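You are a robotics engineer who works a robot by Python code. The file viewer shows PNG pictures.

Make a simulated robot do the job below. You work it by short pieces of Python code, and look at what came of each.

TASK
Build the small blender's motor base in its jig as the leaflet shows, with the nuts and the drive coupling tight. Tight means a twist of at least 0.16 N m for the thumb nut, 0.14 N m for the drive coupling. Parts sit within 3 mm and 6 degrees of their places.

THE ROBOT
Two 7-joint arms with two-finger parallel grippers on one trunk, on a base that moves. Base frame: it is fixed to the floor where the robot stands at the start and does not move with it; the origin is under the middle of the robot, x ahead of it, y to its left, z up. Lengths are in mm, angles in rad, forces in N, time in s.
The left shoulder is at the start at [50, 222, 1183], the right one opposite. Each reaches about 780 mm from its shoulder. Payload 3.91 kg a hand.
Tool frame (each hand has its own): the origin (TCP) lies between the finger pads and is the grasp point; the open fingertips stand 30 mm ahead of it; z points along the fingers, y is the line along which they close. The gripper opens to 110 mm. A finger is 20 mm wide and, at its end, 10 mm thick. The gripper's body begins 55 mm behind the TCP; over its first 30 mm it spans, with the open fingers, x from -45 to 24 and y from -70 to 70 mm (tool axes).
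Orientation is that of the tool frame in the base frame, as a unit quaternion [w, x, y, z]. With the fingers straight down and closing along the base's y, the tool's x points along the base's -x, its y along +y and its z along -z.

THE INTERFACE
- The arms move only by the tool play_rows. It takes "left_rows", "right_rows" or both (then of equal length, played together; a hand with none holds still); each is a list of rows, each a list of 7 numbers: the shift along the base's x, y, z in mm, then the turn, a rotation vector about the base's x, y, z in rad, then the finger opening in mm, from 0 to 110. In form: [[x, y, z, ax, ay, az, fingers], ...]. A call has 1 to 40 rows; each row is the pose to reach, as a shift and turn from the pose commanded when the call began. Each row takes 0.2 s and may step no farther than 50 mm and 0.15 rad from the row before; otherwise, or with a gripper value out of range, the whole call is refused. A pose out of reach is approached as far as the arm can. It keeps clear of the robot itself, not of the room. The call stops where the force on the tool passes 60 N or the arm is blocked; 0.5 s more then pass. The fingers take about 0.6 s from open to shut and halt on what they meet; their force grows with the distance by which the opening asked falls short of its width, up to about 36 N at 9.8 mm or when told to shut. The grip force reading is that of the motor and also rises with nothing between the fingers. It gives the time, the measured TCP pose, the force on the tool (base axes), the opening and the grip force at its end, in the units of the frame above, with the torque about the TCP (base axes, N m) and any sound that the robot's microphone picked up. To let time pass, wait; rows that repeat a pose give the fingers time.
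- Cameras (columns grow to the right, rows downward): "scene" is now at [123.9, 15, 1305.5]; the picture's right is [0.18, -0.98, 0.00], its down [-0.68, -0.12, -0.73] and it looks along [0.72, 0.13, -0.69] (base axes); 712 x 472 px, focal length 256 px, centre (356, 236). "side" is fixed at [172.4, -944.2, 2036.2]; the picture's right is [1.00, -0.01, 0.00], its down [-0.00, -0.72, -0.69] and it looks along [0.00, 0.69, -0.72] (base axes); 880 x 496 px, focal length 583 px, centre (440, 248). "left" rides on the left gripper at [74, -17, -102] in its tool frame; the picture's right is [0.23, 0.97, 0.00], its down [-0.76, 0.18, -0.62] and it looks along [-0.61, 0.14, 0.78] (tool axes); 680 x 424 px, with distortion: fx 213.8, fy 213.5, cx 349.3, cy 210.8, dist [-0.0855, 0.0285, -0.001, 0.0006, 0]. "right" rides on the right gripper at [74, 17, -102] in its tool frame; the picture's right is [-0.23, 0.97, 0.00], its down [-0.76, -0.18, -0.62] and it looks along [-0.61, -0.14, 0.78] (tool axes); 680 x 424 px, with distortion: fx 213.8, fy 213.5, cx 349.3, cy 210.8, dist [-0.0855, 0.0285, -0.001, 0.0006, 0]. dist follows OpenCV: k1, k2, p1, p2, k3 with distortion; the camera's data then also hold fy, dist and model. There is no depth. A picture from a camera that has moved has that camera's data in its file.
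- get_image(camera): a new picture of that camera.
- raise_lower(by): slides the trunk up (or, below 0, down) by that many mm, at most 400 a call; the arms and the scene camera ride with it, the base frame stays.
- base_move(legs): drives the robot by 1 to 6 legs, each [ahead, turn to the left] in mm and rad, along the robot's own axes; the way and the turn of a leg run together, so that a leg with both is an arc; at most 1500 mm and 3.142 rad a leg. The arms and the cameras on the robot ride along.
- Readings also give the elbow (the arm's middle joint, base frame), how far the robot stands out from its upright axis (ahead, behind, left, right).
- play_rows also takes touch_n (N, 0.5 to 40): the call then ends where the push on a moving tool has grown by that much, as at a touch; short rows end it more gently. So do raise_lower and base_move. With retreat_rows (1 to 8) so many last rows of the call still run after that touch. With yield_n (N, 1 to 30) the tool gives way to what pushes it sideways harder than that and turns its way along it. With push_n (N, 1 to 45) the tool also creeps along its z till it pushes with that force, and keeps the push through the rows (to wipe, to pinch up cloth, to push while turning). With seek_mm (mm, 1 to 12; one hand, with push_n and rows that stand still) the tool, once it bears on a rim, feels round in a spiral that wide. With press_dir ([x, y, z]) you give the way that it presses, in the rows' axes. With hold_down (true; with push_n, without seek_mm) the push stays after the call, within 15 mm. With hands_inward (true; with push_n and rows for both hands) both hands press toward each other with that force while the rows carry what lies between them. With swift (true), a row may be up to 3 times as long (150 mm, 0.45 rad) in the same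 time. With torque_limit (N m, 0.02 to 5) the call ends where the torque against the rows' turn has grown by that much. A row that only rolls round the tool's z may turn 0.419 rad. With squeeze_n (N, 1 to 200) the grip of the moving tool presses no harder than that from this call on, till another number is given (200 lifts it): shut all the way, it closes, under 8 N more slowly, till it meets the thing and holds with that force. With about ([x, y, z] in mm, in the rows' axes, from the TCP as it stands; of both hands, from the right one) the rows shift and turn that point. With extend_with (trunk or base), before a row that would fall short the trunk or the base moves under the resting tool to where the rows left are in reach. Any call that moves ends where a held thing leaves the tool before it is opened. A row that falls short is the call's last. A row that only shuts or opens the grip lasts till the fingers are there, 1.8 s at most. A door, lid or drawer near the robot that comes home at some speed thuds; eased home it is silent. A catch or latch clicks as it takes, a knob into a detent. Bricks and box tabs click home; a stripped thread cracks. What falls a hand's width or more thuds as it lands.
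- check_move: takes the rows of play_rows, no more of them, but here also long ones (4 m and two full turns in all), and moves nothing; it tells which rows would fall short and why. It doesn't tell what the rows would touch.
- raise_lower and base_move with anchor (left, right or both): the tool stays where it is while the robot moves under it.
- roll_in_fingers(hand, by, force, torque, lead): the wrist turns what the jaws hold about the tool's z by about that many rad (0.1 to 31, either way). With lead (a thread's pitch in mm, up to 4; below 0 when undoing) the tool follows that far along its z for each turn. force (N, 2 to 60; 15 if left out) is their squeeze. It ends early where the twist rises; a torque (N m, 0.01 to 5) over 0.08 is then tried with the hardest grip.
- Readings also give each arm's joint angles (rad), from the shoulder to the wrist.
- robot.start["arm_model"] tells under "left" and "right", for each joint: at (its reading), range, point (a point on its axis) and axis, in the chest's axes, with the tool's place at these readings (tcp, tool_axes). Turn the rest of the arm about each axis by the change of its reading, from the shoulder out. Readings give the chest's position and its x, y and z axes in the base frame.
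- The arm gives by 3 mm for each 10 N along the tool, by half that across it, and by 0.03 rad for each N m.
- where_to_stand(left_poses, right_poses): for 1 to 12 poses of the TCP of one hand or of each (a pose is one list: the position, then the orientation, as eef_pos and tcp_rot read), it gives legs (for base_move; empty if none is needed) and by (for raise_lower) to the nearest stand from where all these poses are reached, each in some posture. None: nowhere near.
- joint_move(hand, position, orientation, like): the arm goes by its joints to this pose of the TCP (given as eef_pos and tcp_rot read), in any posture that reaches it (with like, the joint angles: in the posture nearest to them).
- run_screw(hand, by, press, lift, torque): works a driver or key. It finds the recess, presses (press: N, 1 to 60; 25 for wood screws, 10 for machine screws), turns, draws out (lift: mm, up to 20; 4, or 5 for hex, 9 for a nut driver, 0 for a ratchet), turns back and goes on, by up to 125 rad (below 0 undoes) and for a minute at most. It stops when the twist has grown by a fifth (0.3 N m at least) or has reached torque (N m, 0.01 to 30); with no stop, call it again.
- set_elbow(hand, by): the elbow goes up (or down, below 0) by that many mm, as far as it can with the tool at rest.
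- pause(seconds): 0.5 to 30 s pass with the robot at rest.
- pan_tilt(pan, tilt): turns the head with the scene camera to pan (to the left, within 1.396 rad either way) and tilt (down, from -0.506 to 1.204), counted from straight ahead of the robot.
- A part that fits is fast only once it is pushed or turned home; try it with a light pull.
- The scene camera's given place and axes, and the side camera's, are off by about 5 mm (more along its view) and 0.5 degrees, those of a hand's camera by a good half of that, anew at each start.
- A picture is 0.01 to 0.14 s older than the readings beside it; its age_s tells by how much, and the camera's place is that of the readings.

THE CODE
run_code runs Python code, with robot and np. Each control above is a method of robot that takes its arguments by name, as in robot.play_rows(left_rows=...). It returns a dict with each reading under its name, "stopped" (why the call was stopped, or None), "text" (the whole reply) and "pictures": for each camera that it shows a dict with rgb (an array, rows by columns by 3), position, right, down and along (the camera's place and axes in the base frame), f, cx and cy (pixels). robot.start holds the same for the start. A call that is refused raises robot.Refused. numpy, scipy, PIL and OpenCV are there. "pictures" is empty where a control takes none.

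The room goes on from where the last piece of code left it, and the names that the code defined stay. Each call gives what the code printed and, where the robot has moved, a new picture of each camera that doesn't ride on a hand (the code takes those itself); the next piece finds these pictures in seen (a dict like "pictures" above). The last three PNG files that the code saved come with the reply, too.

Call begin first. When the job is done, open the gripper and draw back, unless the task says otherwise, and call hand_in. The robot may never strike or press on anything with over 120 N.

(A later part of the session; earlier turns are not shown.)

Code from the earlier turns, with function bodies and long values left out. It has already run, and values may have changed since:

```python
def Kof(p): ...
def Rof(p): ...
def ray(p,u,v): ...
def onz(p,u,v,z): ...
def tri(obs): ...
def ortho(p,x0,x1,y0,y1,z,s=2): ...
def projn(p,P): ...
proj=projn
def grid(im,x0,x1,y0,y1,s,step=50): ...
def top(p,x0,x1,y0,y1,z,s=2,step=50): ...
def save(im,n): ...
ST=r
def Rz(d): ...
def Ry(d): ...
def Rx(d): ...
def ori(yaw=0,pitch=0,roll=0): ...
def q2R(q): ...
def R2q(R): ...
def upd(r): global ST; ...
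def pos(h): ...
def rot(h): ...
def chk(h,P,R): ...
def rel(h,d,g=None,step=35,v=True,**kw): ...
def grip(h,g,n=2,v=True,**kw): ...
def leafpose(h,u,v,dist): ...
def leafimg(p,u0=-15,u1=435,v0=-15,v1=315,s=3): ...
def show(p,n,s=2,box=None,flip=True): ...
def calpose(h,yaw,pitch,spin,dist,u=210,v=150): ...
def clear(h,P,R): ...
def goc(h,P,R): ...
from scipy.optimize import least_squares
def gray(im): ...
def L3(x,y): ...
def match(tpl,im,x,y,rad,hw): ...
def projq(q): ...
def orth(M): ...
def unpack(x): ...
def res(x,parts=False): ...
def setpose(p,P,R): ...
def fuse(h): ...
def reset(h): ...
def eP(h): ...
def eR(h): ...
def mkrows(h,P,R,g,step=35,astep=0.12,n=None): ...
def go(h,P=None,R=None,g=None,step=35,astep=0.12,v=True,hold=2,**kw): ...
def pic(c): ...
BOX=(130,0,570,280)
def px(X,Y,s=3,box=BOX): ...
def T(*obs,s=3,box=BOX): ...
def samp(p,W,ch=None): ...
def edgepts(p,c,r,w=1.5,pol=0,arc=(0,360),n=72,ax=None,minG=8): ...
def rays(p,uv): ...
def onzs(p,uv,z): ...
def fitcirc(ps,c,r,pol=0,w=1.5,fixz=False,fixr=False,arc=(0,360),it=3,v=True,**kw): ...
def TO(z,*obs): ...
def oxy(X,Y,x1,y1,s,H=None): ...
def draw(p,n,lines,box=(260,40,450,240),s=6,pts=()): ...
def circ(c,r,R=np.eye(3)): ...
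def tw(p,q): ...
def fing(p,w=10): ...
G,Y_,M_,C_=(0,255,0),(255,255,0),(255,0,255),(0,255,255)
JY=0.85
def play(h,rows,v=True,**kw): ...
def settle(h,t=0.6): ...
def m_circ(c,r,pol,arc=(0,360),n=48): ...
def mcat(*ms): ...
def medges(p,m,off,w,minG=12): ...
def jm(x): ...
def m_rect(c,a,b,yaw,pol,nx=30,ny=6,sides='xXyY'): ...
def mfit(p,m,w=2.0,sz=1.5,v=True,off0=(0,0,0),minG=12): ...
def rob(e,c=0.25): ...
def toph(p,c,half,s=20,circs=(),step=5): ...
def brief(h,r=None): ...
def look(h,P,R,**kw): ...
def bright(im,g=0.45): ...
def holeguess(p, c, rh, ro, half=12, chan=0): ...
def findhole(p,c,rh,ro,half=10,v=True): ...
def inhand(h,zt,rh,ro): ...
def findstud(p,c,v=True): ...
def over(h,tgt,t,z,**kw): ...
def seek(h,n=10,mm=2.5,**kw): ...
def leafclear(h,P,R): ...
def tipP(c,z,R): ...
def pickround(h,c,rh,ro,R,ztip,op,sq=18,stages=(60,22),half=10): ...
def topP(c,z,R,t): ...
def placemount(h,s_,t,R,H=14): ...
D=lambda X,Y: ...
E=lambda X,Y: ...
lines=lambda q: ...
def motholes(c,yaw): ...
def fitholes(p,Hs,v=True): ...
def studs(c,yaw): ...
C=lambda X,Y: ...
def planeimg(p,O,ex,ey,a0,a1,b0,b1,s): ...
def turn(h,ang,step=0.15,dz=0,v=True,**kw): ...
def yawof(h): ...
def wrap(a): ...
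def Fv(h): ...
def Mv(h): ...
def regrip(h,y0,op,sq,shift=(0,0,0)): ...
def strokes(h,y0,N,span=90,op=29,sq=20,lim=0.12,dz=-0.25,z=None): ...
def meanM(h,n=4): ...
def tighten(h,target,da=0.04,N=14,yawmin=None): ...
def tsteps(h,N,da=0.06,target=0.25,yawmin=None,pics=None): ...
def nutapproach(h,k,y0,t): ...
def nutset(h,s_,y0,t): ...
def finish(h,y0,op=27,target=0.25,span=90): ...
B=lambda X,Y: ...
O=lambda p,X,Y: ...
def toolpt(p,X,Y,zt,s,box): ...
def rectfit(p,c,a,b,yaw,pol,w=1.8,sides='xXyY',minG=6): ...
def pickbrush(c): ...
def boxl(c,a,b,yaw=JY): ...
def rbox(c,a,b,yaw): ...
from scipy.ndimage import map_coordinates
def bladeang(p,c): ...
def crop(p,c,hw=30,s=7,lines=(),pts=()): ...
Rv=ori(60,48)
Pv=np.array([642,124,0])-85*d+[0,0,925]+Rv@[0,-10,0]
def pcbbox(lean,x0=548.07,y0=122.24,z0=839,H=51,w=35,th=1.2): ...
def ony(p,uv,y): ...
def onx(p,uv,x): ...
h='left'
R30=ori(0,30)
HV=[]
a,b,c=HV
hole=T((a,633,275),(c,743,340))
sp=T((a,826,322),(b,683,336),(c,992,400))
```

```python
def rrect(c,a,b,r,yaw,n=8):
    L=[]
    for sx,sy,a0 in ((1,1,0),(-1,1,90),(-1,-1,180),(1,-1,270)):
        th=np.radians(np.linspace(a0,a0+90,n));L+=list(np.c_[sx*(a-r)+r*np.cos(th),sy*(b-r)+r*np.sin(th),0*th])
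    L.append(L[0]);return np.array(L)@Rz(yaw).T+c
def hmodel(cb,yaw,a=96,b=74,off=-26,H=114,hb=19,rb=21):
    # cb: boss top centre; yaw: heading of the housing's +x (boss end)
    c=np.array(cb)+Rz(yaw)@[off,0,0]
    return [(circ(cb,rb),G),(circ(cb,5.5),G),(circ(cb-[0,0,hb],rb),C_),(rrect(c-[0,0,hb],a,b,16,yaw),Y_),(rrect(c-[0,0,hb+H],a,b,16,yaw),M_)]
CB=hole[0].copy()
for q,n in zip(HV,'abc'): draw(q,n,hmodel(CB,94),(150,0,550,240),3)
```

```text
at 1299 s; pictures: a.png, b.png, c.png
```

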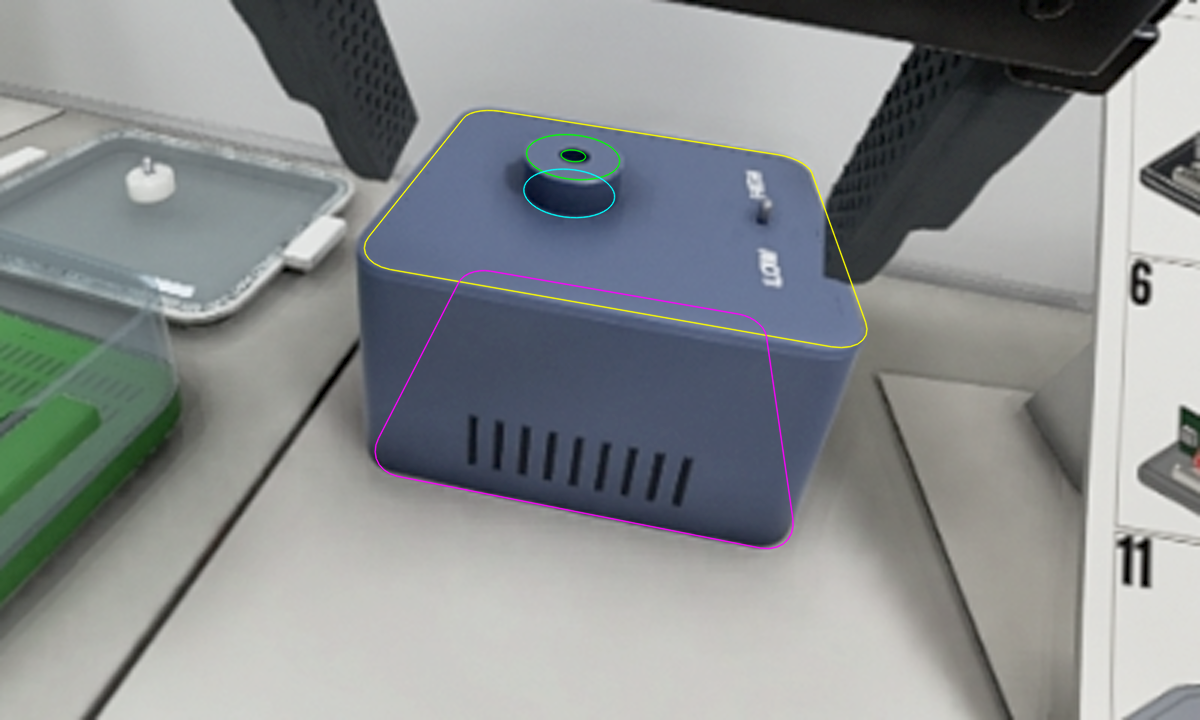

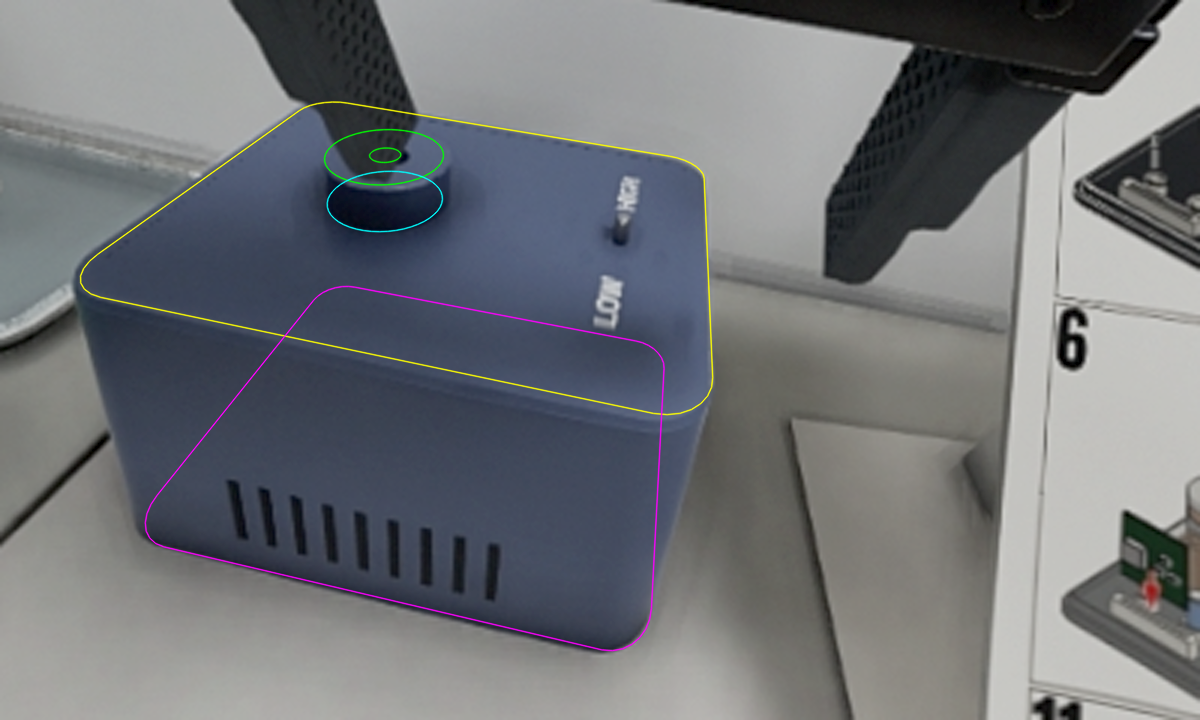

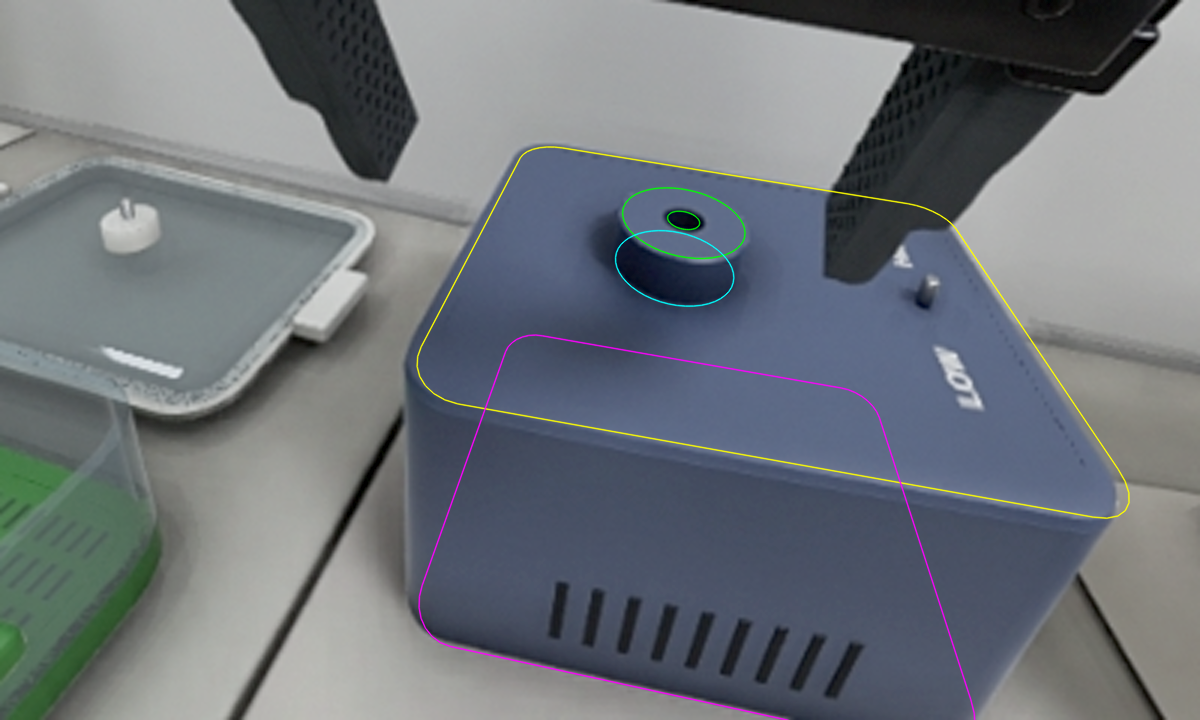

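```python
from scipy.spatial import ConvexHull
def silh_pts(p,V,w=4,step=3):
    # V: 3D vertices of a convex body; returns the measured edge points (px) near its silhouette
    ax=np.array([p['right'],p['down'],p['along']]);o=np.array(p['position'])
    Q=(V-o)@ax.T;n=Q[:,:2]/Q[:,2:];hv=ConvexHull(n).vertices;out=[]
    im=p['rgb'].astype(float);lum=im.mean(2);bl=(im[...,2]-im[...,0])/(lum+15)
    for i,j in zip(hv,np.roll(hv,-1)):
        L=np.linalg.norm(n[j]-n[i])*214;k=max(1,int(L/step))
        for s in (np.arange(k)+.5)/k:
            m=n[i]*(1-s)+n[j]*s;tn=(n[j]-n[i])/np.linalg.norm(n[j]-n[i]);nn=np.array([tn[1],-tn[0]])
            ss=np.linspace(-w,w,8*w+1)/214;uv=proj(p,o+np.c_[m+ss[:,None]*nn,np.ones(len(ss))]@ax*100)
            if (uv<2).any() or (uv>[677,421]).any(): continue
            B=map_coordinates(bl,[uv[:,1],uv[:,0]],order=1);Lm=map_coordinates(lum,[uv[:,1],uv[:,0]],order=1)
            if B[:4].mean()<0.25 or B[-4:].mean()>0.15 or Lm[-4:].mean()<Lm[:4].mean()+20: continue
            g=np.gradient(Lm);a=np.argmax(g)
            if a<3 or a>len(g)-4: continue
            ww=np.maximum(g[a-3:a+4]-0.5*g[a],0);x=(ww*np.arange(a-3,a+4)).sum()/ww.sum()
            out.append(m+np.interp(x,np.arange(len(ss)),ss)*nn)
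    return np.array(out).reshape(-1,2)
def silh_res(p,V,pts):
    ax=np.array([p['right'],p['down'],p['along']]);o=np.array(p['position'])
    Q=(V-o)@ax.T;n=Q[:,:2]/Q[:,2:];E=ConvexHull(n).equations
    return (pts@E[:,:2].T+E[:,2]).max(1)*214
def hV(x): # cx,cy,yaw,a,b,r,H
    return np.vstack([rrect(np.array([x[0],x[1],821]),x[3],x[4],x[5],x[2])[:-1],rrect(np.array([x[0],x[1],821+x[6]]),x[3],x[4],x[5],x[2])[:-1]])
x=np.array([917.5,445.5,94,96,75,18,112.])
for it in range(3):
    PTS=[silh_pts(q,hV(x)) for q in HV]
    def f(y): return np.concatenate([silh_res(q,hV(y[:7])+y[7+3*i:10+3*i],s) for i,(q,s) in enumerate(zip(HV,PTS))]+[y[7:]*2])
    so=least_squares(f,np.r_[x,np.zeros(9)],loss='cauchy',f_scale=0.4,diff_step=None);x=so.x[:7];print(so.x,[len(s) for s in PTS],np.median(np.abs(so.fun)))
HX=x.copy()
xb=fitcirc([HV[0],HV[2]],CB,6,pol=1,w=2);xb2=fitcirc([HV[0],HV[2]],xb[:3],22,w=2,fixz=True)
print(Rz(x[2]).T@(xb[:3]-[x[0],x[1],821]),Rz(x[2]).T@(sp[0]-[x[0],x[1],821]))
```

```text
[920.35 446.6   93.54  98.07  76.42  18.21 112.46  -0.05   0.16   0.05  -1.22  -0.03   0.01   0.1   -0.08  -0.51] [144, 169, 134] 0.16474265636043495
[920.46 446.6   93.54  98.19  76.5   18.29 112.39  -0.06   0.1    0.08  -1.23  -0.03  -0.02   0.12  -0.06  -0.58] [145, 175, 144] 0.15685719508828577
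[920.49 446.59  93.53  98.21  76.53  18.32 112.37  -0.06   0.1    0.07  -1.24  -0.03  -0.02   0.12  -0.06  -0.59] [145, 175, 144] 0.1576583326517922
circ [916.9  469.72 953.67   7.11] n [72, 72] mad 0.11
circ [915.9  469.44 953.67  22.44] n [46, 47] mad 0.31
[ 23.31   2.16 132.67] [-65.74  -0.18 123.36]
at 1299 s; pictures: none, as the robot has not moved
```

```python
CB=np.array([916.9,469.7,953.7]);HYAW=93.5
RH=ori(HYAW-90,30)
p=look(h,tipP(CB+[-12,0,0],980,RH),RH,g=70,step=15);brief(h)
xb=fitcirc([p],CB,7.1,pol=1,w=2,fixz=True)
draw(p,'a',hmodel(xb[:3],HYAW,97.5,76,-24,113,19.7,22.6),(200,40,500,240),4)
RP=ori(JY-90,30)
for P,R in ((tipP(CB+[3,0,0],941,RH),RH),(tipP(CB+[3,0,0],961,RH),RH),(tipP(CB+[-30,0,0],1010,RH),RH),(tipP([680,450],1130,RH),RH),(tipP([642,124],1130,RP),RP),(tipP([642,124],953,RP),RP)):
    print(P,chk(h,P,R)[:200])
```

```text
left t=1301 p [ 888.6  469.  1005.5] ypr [ 3.34 30.02 -0.06] F [-0.3  0.  -0.9] M [-0.04  0.   -0.04] op 70.3 gf 0.0 
circ [918.48 469.74 953.7    7.26] n [72] mad 0.10
[904.93 468.78 966.98] every row is in reach
[904.93 468.78 986.98] every row is in reach
[ 871.93  468.78 1035.98] every row is in reach
[ 665.03  449.08 1155.98] every row is in reach
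[ 641.78  139.   1155.98] every row is in reach
[641.78 139.   978.98] every row is in reach
at 1301 s; pictures: scene, side, a.png
```

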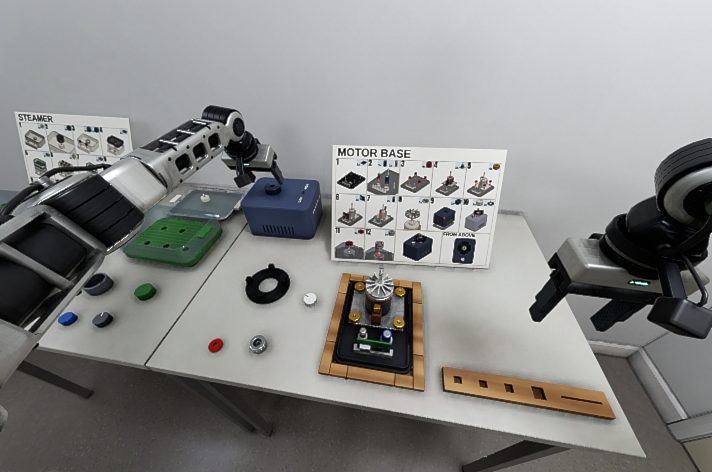

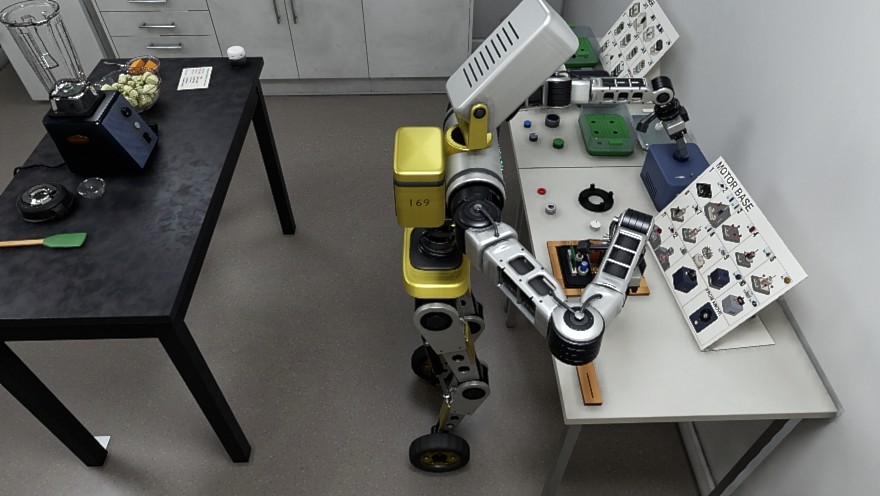

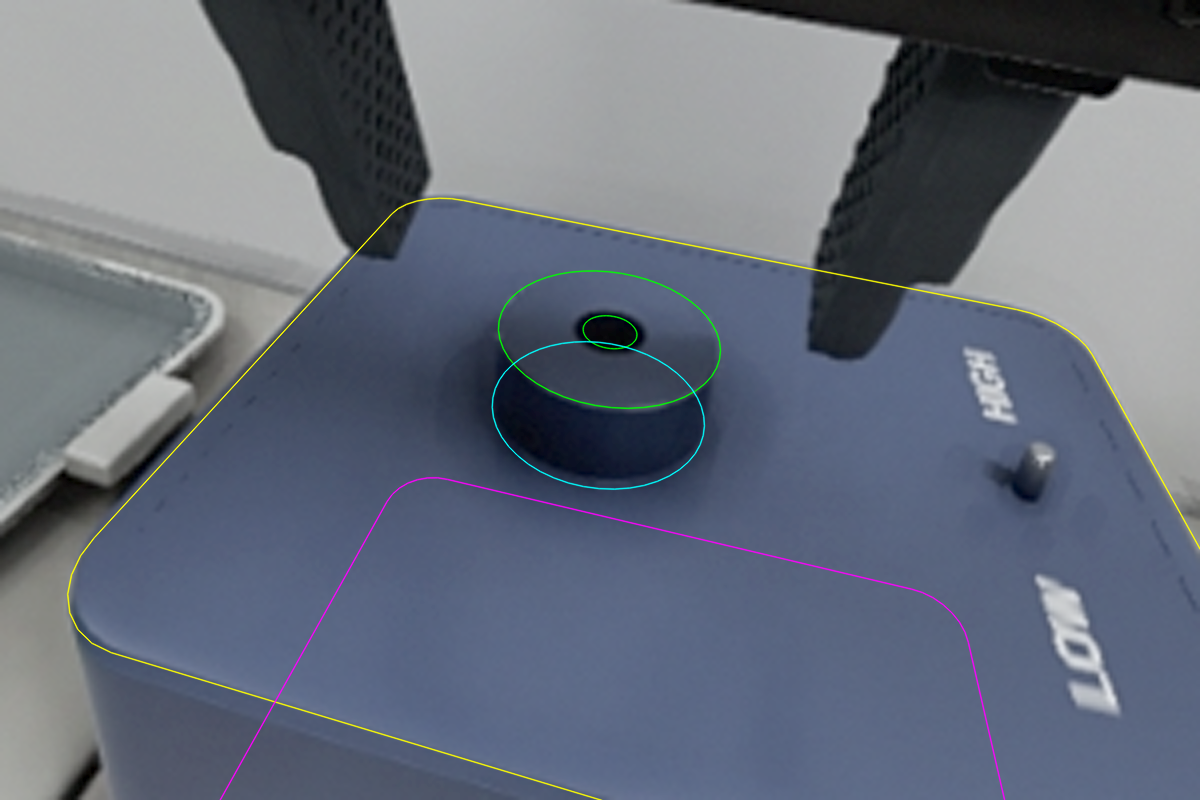

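```python
HV.append(p)
xb=fitcirc([HV[0],HV[2],p],xb[:3],7.1,pol=1,w=2)
CB=xb[:3].copy()
p=look(h,tipP(CB+[0,0,0],958,RH),RH,step=8,touch_n=5);brief(h)
xb=fitcirc([p],CB,7.1,pol=1,w=2,fixz=True);HV.append(p)
print(fitcirc([p],CB,7.1,pol=1,w=2,fixr=True))
CB=xb[:3].copy()
go(h,tipP(CB+[3,0,0],939,RH),RH,step=3,touch_n=3);settle(h);p=pic(h)
xb=fitcirc([p],CB,7.1,pol=1,w=2,fixz=True)
print(eP(h)+eR(h)@[0,0,30])
draw(p,'a',hmodel(xb[:3],HYAW,97.5,76,-24,114,17,22.6),(200,40,500,260),4)
```

```text
circ [921.23 470.21 951.56   7.36] n [72, 54, 72] mad 0.21
left t=1303 p [907.3 468.5 983.5] ypr [ 3.34 29.91 -0.06] F [-0.2  0.1  0.4] M [ 0.   -0.05  0.01] op 70.3 gf 0.0 
circ [920.49 470.01 951.56   7.45] n [72] mad 0.10
circ [914.42 468.89 955.6    7.1 ] n [72] mad 0.09
[914.42 468.89 955.6    7.1 ]
left t=1305 p [909.3 469.5 965. ] ypr [ 3.56 29.91 -0.  ] F [0.4 0.2 1. ] M [-0.02  0.    0.05] op 70.3 gf 0.1 
circ [920.6  470.13 951.56   7.42] n [72] mad 0.08
[923.77 470.18 939.  ]
at 1305 s; pictures: scene, side, a.png
```

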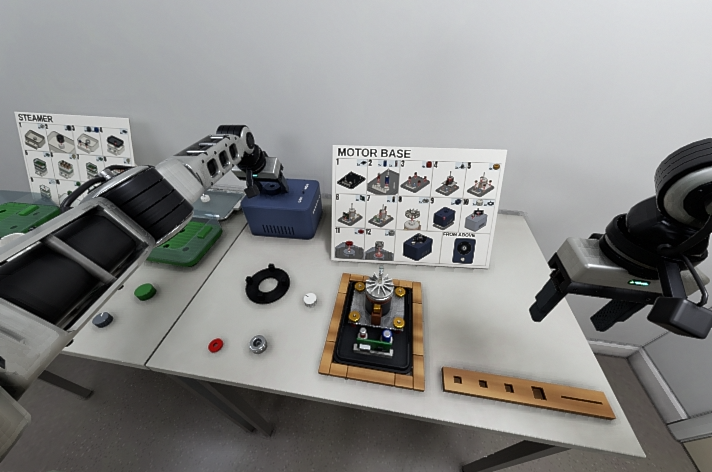

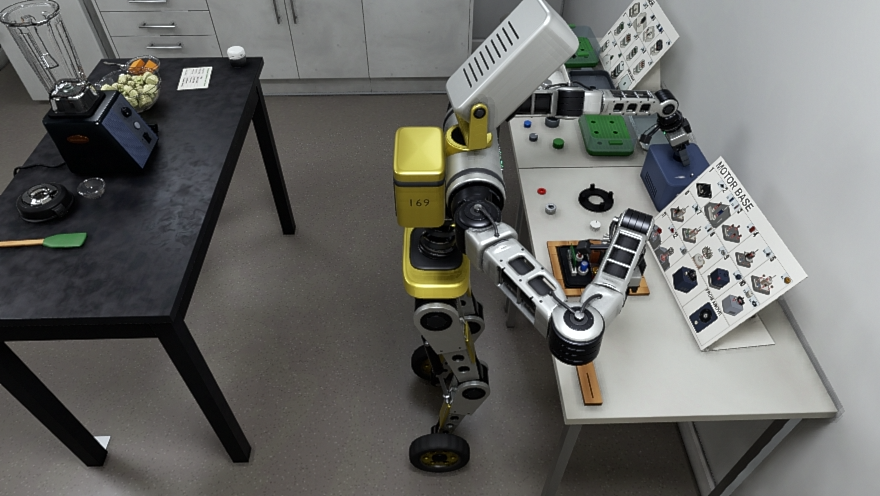

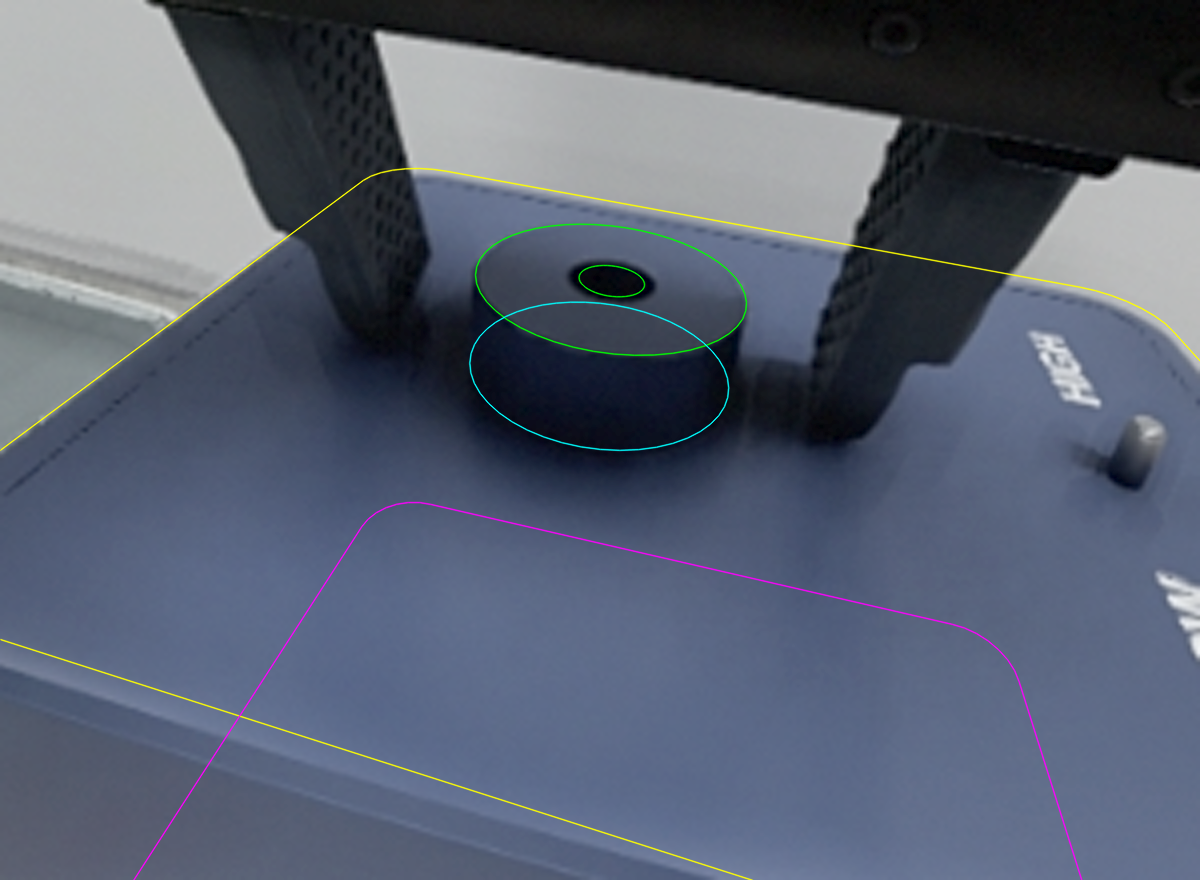

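```python
pg0=p
grip(h,0,4,squeeze_n=200);settle(h);pg1=pic(h)
rel(h,[0,0,6],step=1.5);rel(h,[0,0,10],step=3);settle(h);pg2=pic(h);brief(h)
def ov(p1,p2,box,s):
    a=draw(p1,None,[],box,s).astype(float).mean(2);b=draw(p2,None,[],box,s).astype(float).mean(2)
    return np.clip(np.dstack([a,b,b])*1.3,0,255).astype(np.uint8)
save(ov(pg1,pg2,(130,0,570,280),3),'a');show(pg2,'b',3,BOX)
```

```text
left t=1306 p [909.2 469.3 965.2] ypr [ 3.81 29.79 -0.07] F [0.7 0.  2.1] M [-0.02  0.05  0.02] op 45.2 gf 36.5 
left t=1308 p [908.6 469.8 969.7] ypr [ 3.65 29.8   0.1 ] F [-0.1  0.4 -2.1] M [0.05 0.01 0.  ] op 45.2 gf 36.5 
left t=1309 p [908.8 469.3 981.1] ypr [ 3.65 29.8   0.1 ] F [-0.5 -0.5 -2.7] M [0.04 0.   0.05] op 45.2 gf 36.1 
left t=1310 p [908.9 469.4 980.9] ypr [ 3.65 29.8   0.1 ] F [-0.6  0.1 -2.7] M [ 0.04  0.05 -0.02] op 45.2 gf 35.9
at 1310 s; pictures: scene, side, a.png, b.png
```

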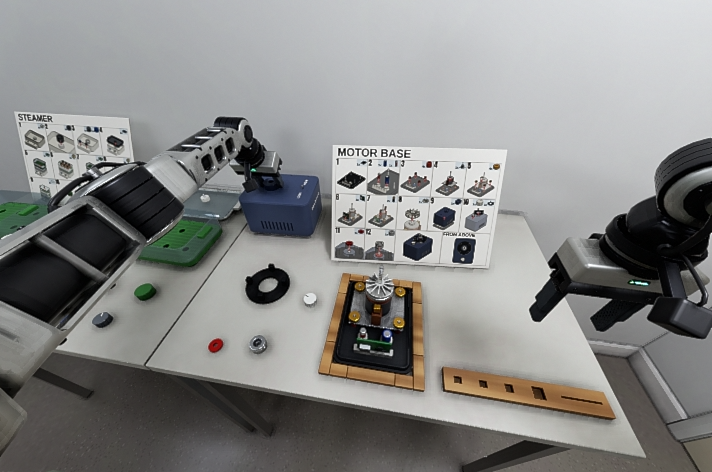

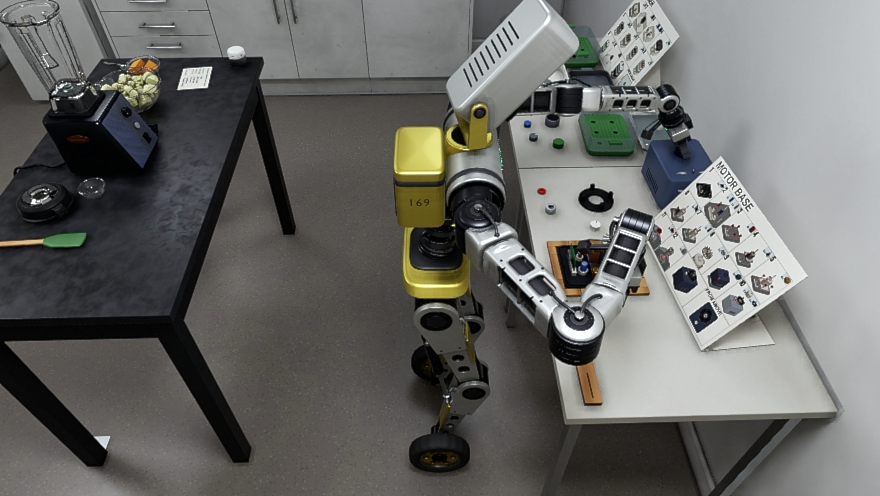

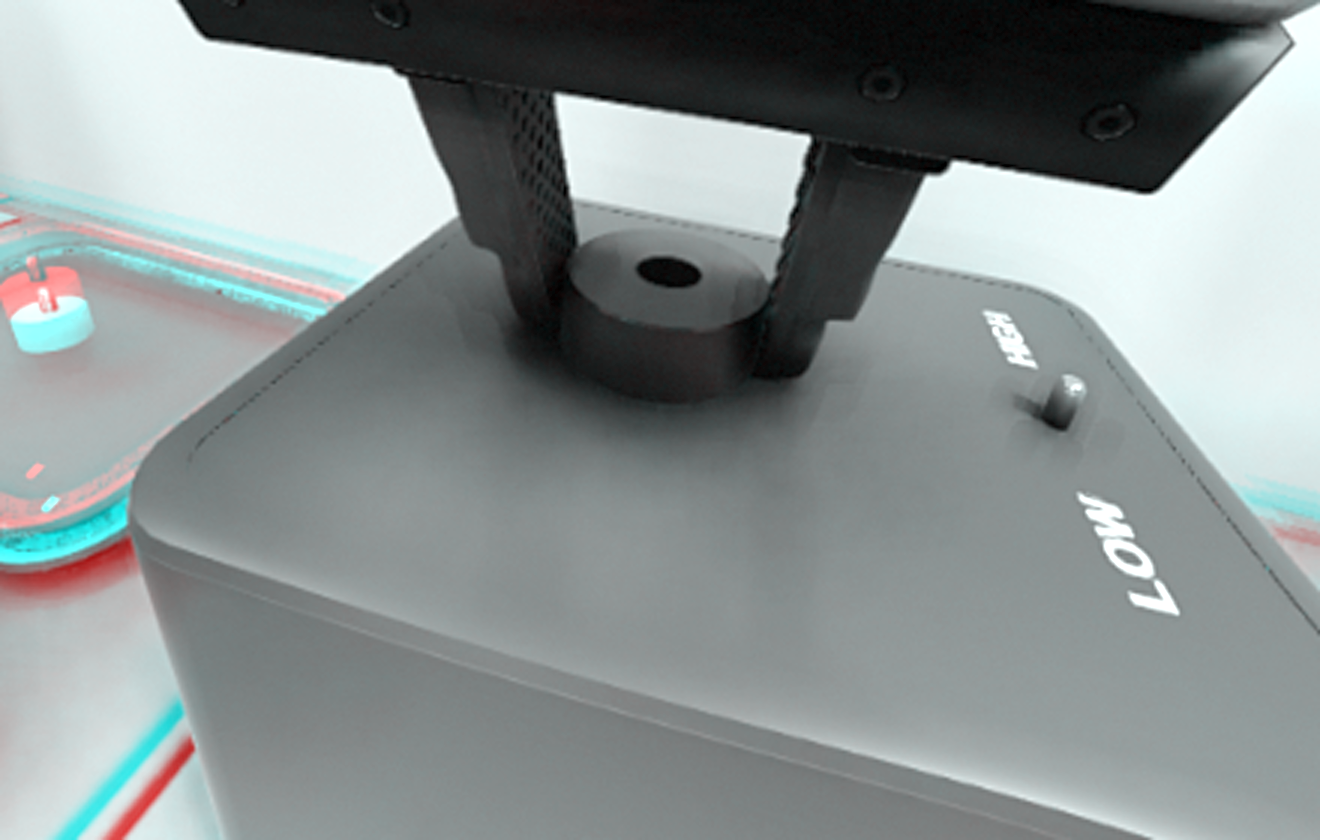

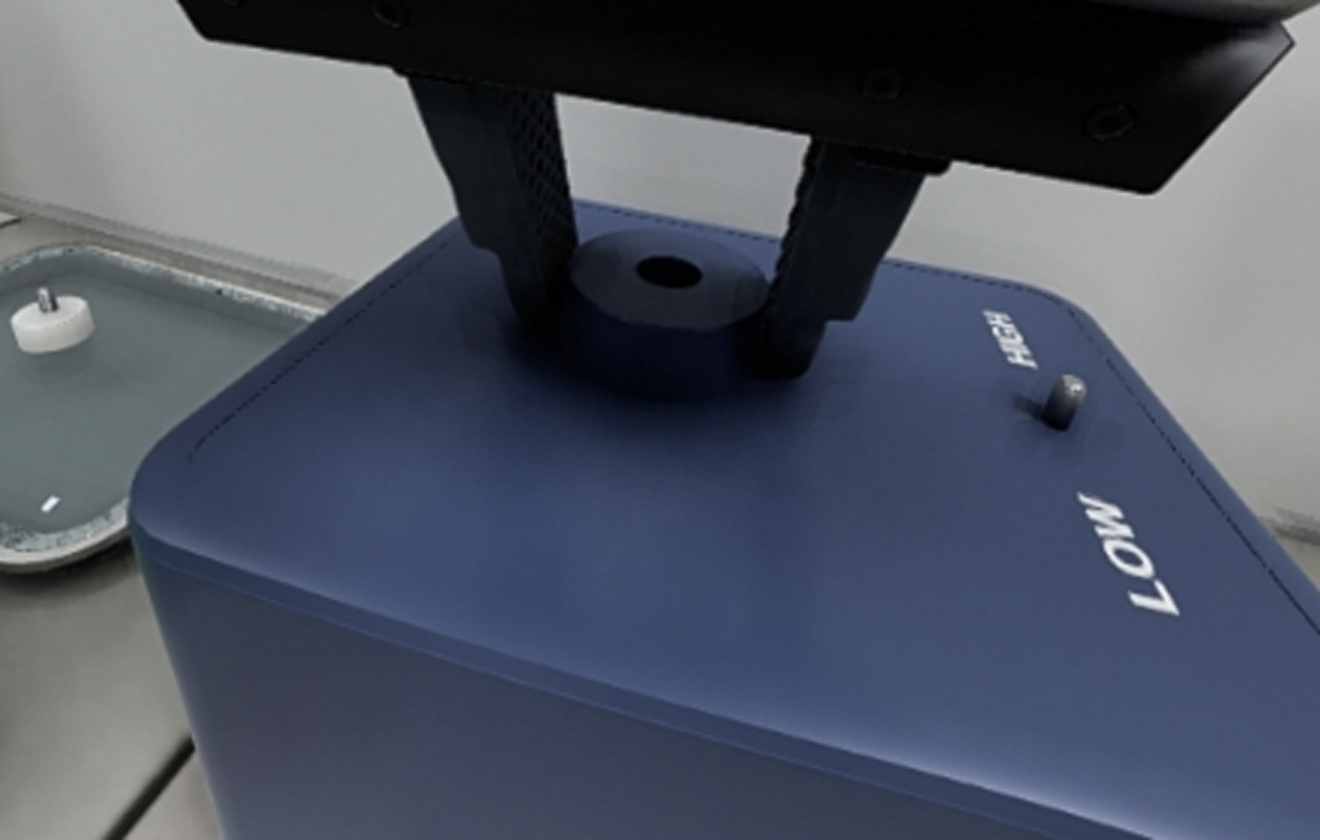

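```python
xb=fitcirc([pg1],[919.8,470,952],7.3,pol=1,w=2,fixz=True)
tb=pg1['R'].T@(xb[:3]-pg1['tcp']);RHh=pg1['R'].T@Rz(HYAW);print(tb)
def hpose(c,yaw,z):
    R=Rz(yaw)@RHh.T;return np.array([c[0],c[1],z])-R@tb,R
P,R=hpose([890,470],HYAW,1005);go(h,P,R,step=10,v=False)
P,R=hpose([780,465],HYAW,1080);go(h,P,R,step=18,v=False)
P,R=hpose([660,440],HYAW,1135);go(h,P,R,step=18)
P,R=hpose([650,420],JY,1135);print(chk(h,P,R));go(h,P,R,step=18,astep=0.07)
settle(h);pg3=pic(h);save(ov(pg1,pg3,(130,0,570,280),3),'a')
```

```text
circ [919.39 469.84 952.     7.37] n [72] mad 0.09
[-2.62 -0.08 16.54]
left t=1316 p [ 648.8  437.8 1146.3] ypr [ 3.65 29.8   0.1 ] F [ 0.5  0.4 -1.7] M [ 0.06  0.03 -0.01] op 45.2 gf 35.9 
every row is in reach
left t=1321 p [ 649.1  430.7 1148.6] ypr [-89.17  30.1    0.37] F [ 1.   0.2 -2.8] M [ 0.05 -0.05 -0.01] op 45.2 gf 35.6
at 1321 s; pictures: scene, side, a.png
```

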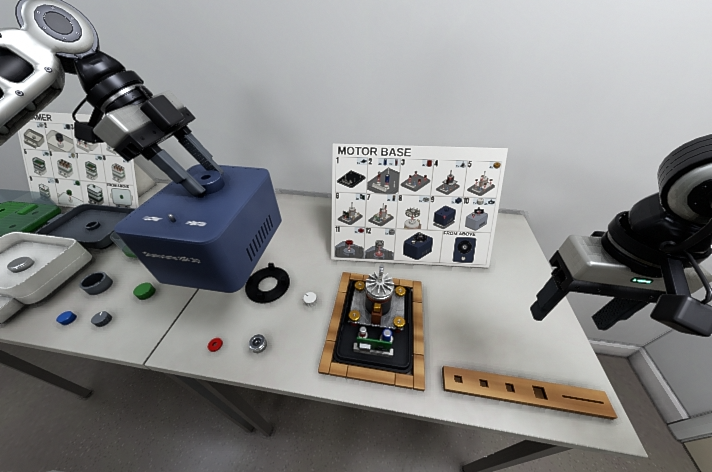

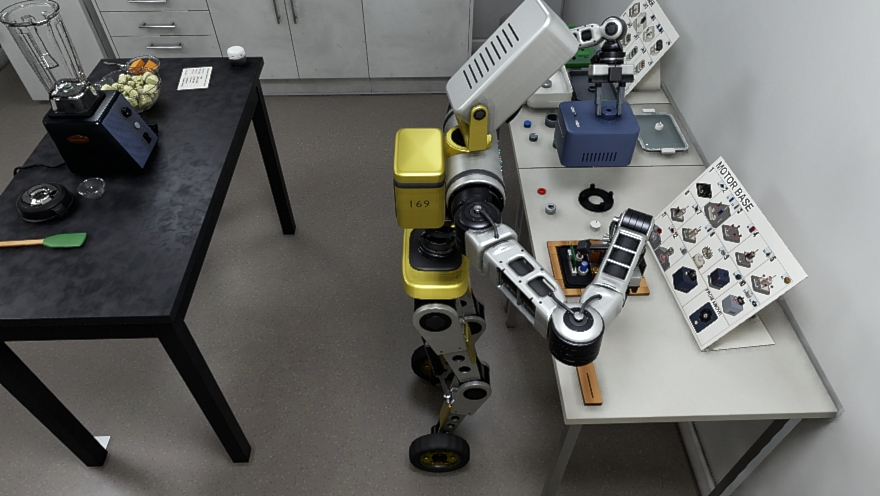

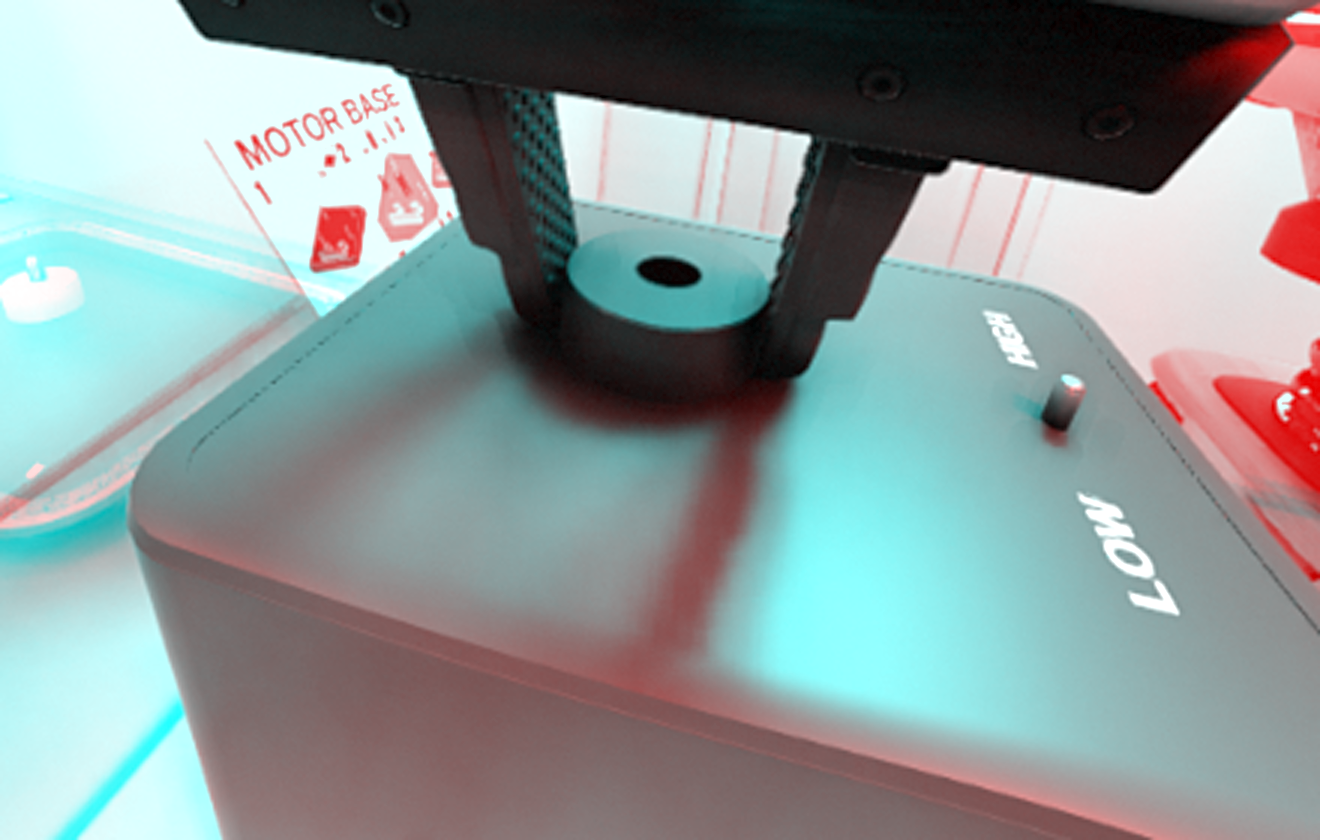

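```python
h='right'
BV2=[look(h,[640,105,1040],ori(0,0),g=110)]
BV2.append(look(h,[610,20,1000],ori(50,15)))
go(h,[560,-70,1000],ori(55,30),v=False)
RV_=ori(55,30)
BV2.append(look(h,[545,-45,915],RV_));brief(h)
BC=np.array([618.3,123.7,0])
def bmodel(BC,zs=833,zl=840): return [(rrect(BC+[0,0,zs],97.5,76,18,JY),M_),(rrect(BC+[0,0,zl],93,71.5,14,JY),G)]
for q,n in zip(BV2,'abc'): draw(q,n,bmodel(BC),(200,0,500,250),4)
```

```text
right t=1329 p [543.4 -45.1 915.8] ypr [54.72 30.14  0.21] F [-0.6 -0.4  0. ] M [ 0.03 -0.02 -0.03] op 109.6 gf 0.2
at 1329 s; pictures: scene, side, a.png, b.png, c.png
```

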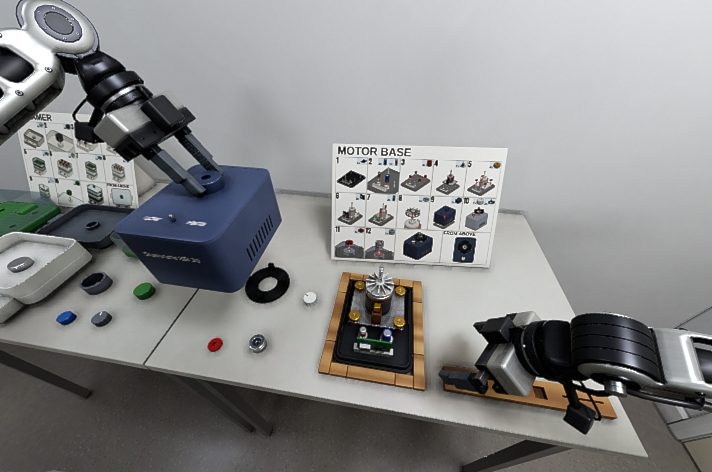

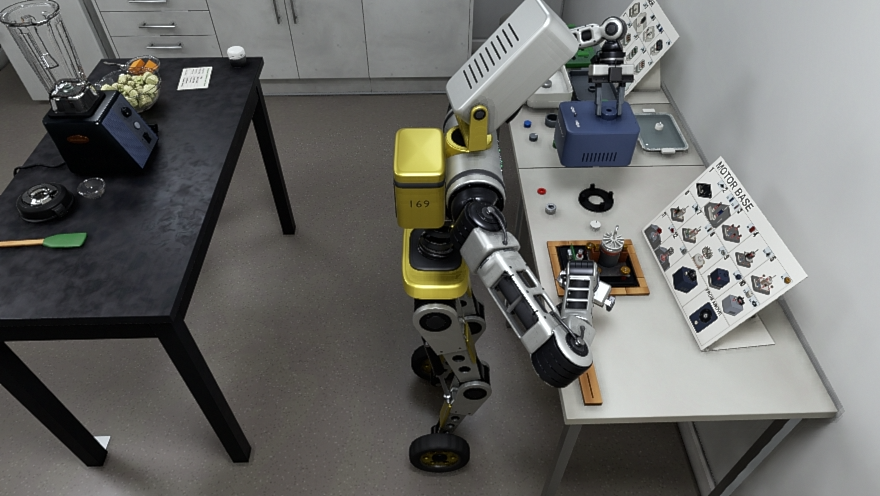

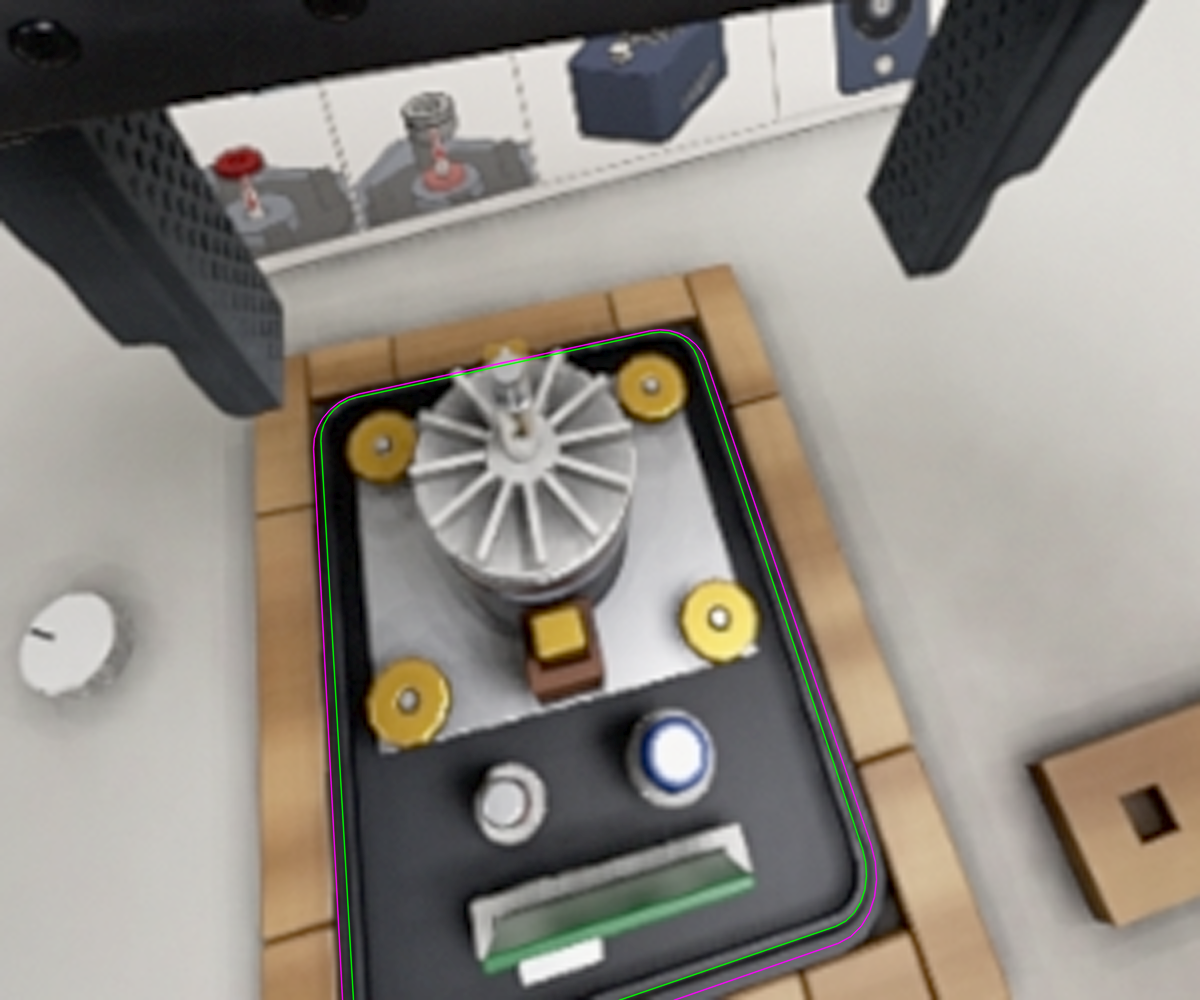

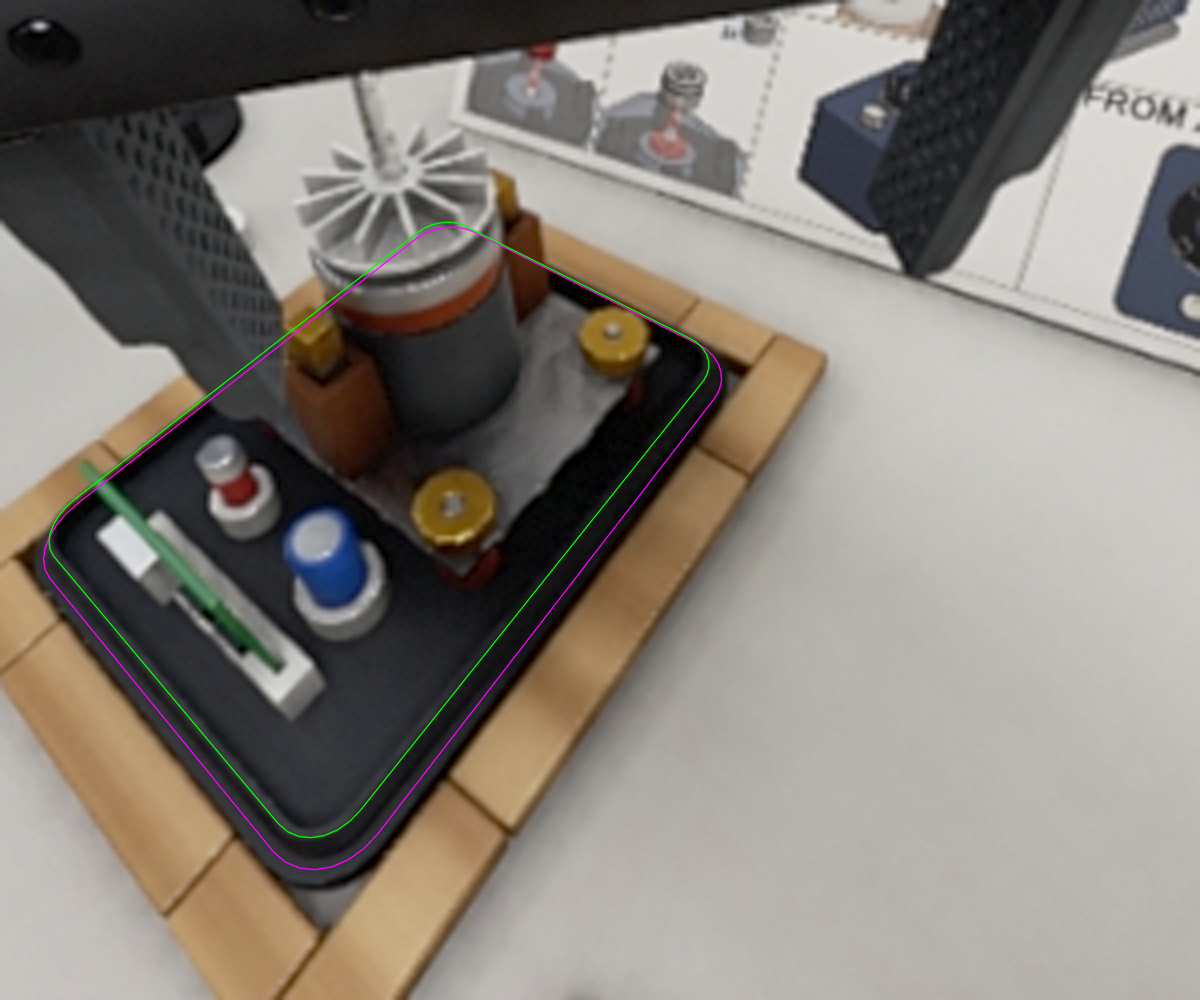

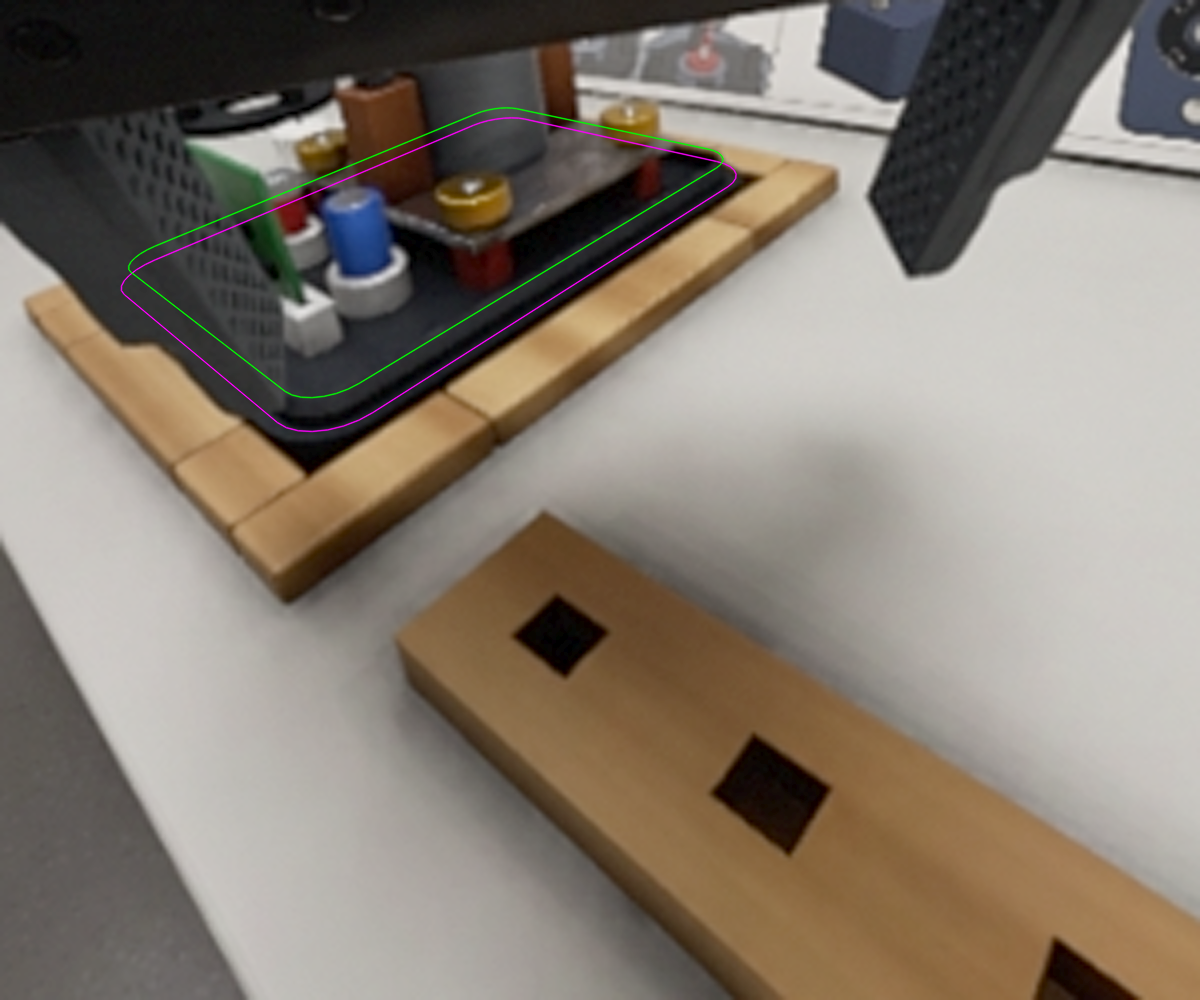

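```python
RV_=ori(55,45)
pr0=look(h,[520,-25,928],RV_,step=15);brief(h)
def drawg(p,n,lines,box,s,gam=0.45,pts=()):
    q=dict(p);q['rgb']=(255*np.clip(p['rgb']/160.,0,1)**(gam/0.7)).astype(np.uint8);return draw(q,n,lines,box,s,pts=pts)
drawg(pr0,'a',bmodel(BC),(220,40,450,190),6);drawg(pr0,'b',[],(220,40,450,190),6)
drawg(BV2[0],'c',bmodel(BC),(250,0,440,190),6)
```

```text
right t=1331 p [520.3 -25.9 927.6] ypr [55.05 44.97  0.31] F [ 0.   0.3 -0.2] M [-0.01 -0.02 -0.02] op 109.6 gf 0.0
at 1331 s; pictures: scene, side, a.png, b.png, c.png
```

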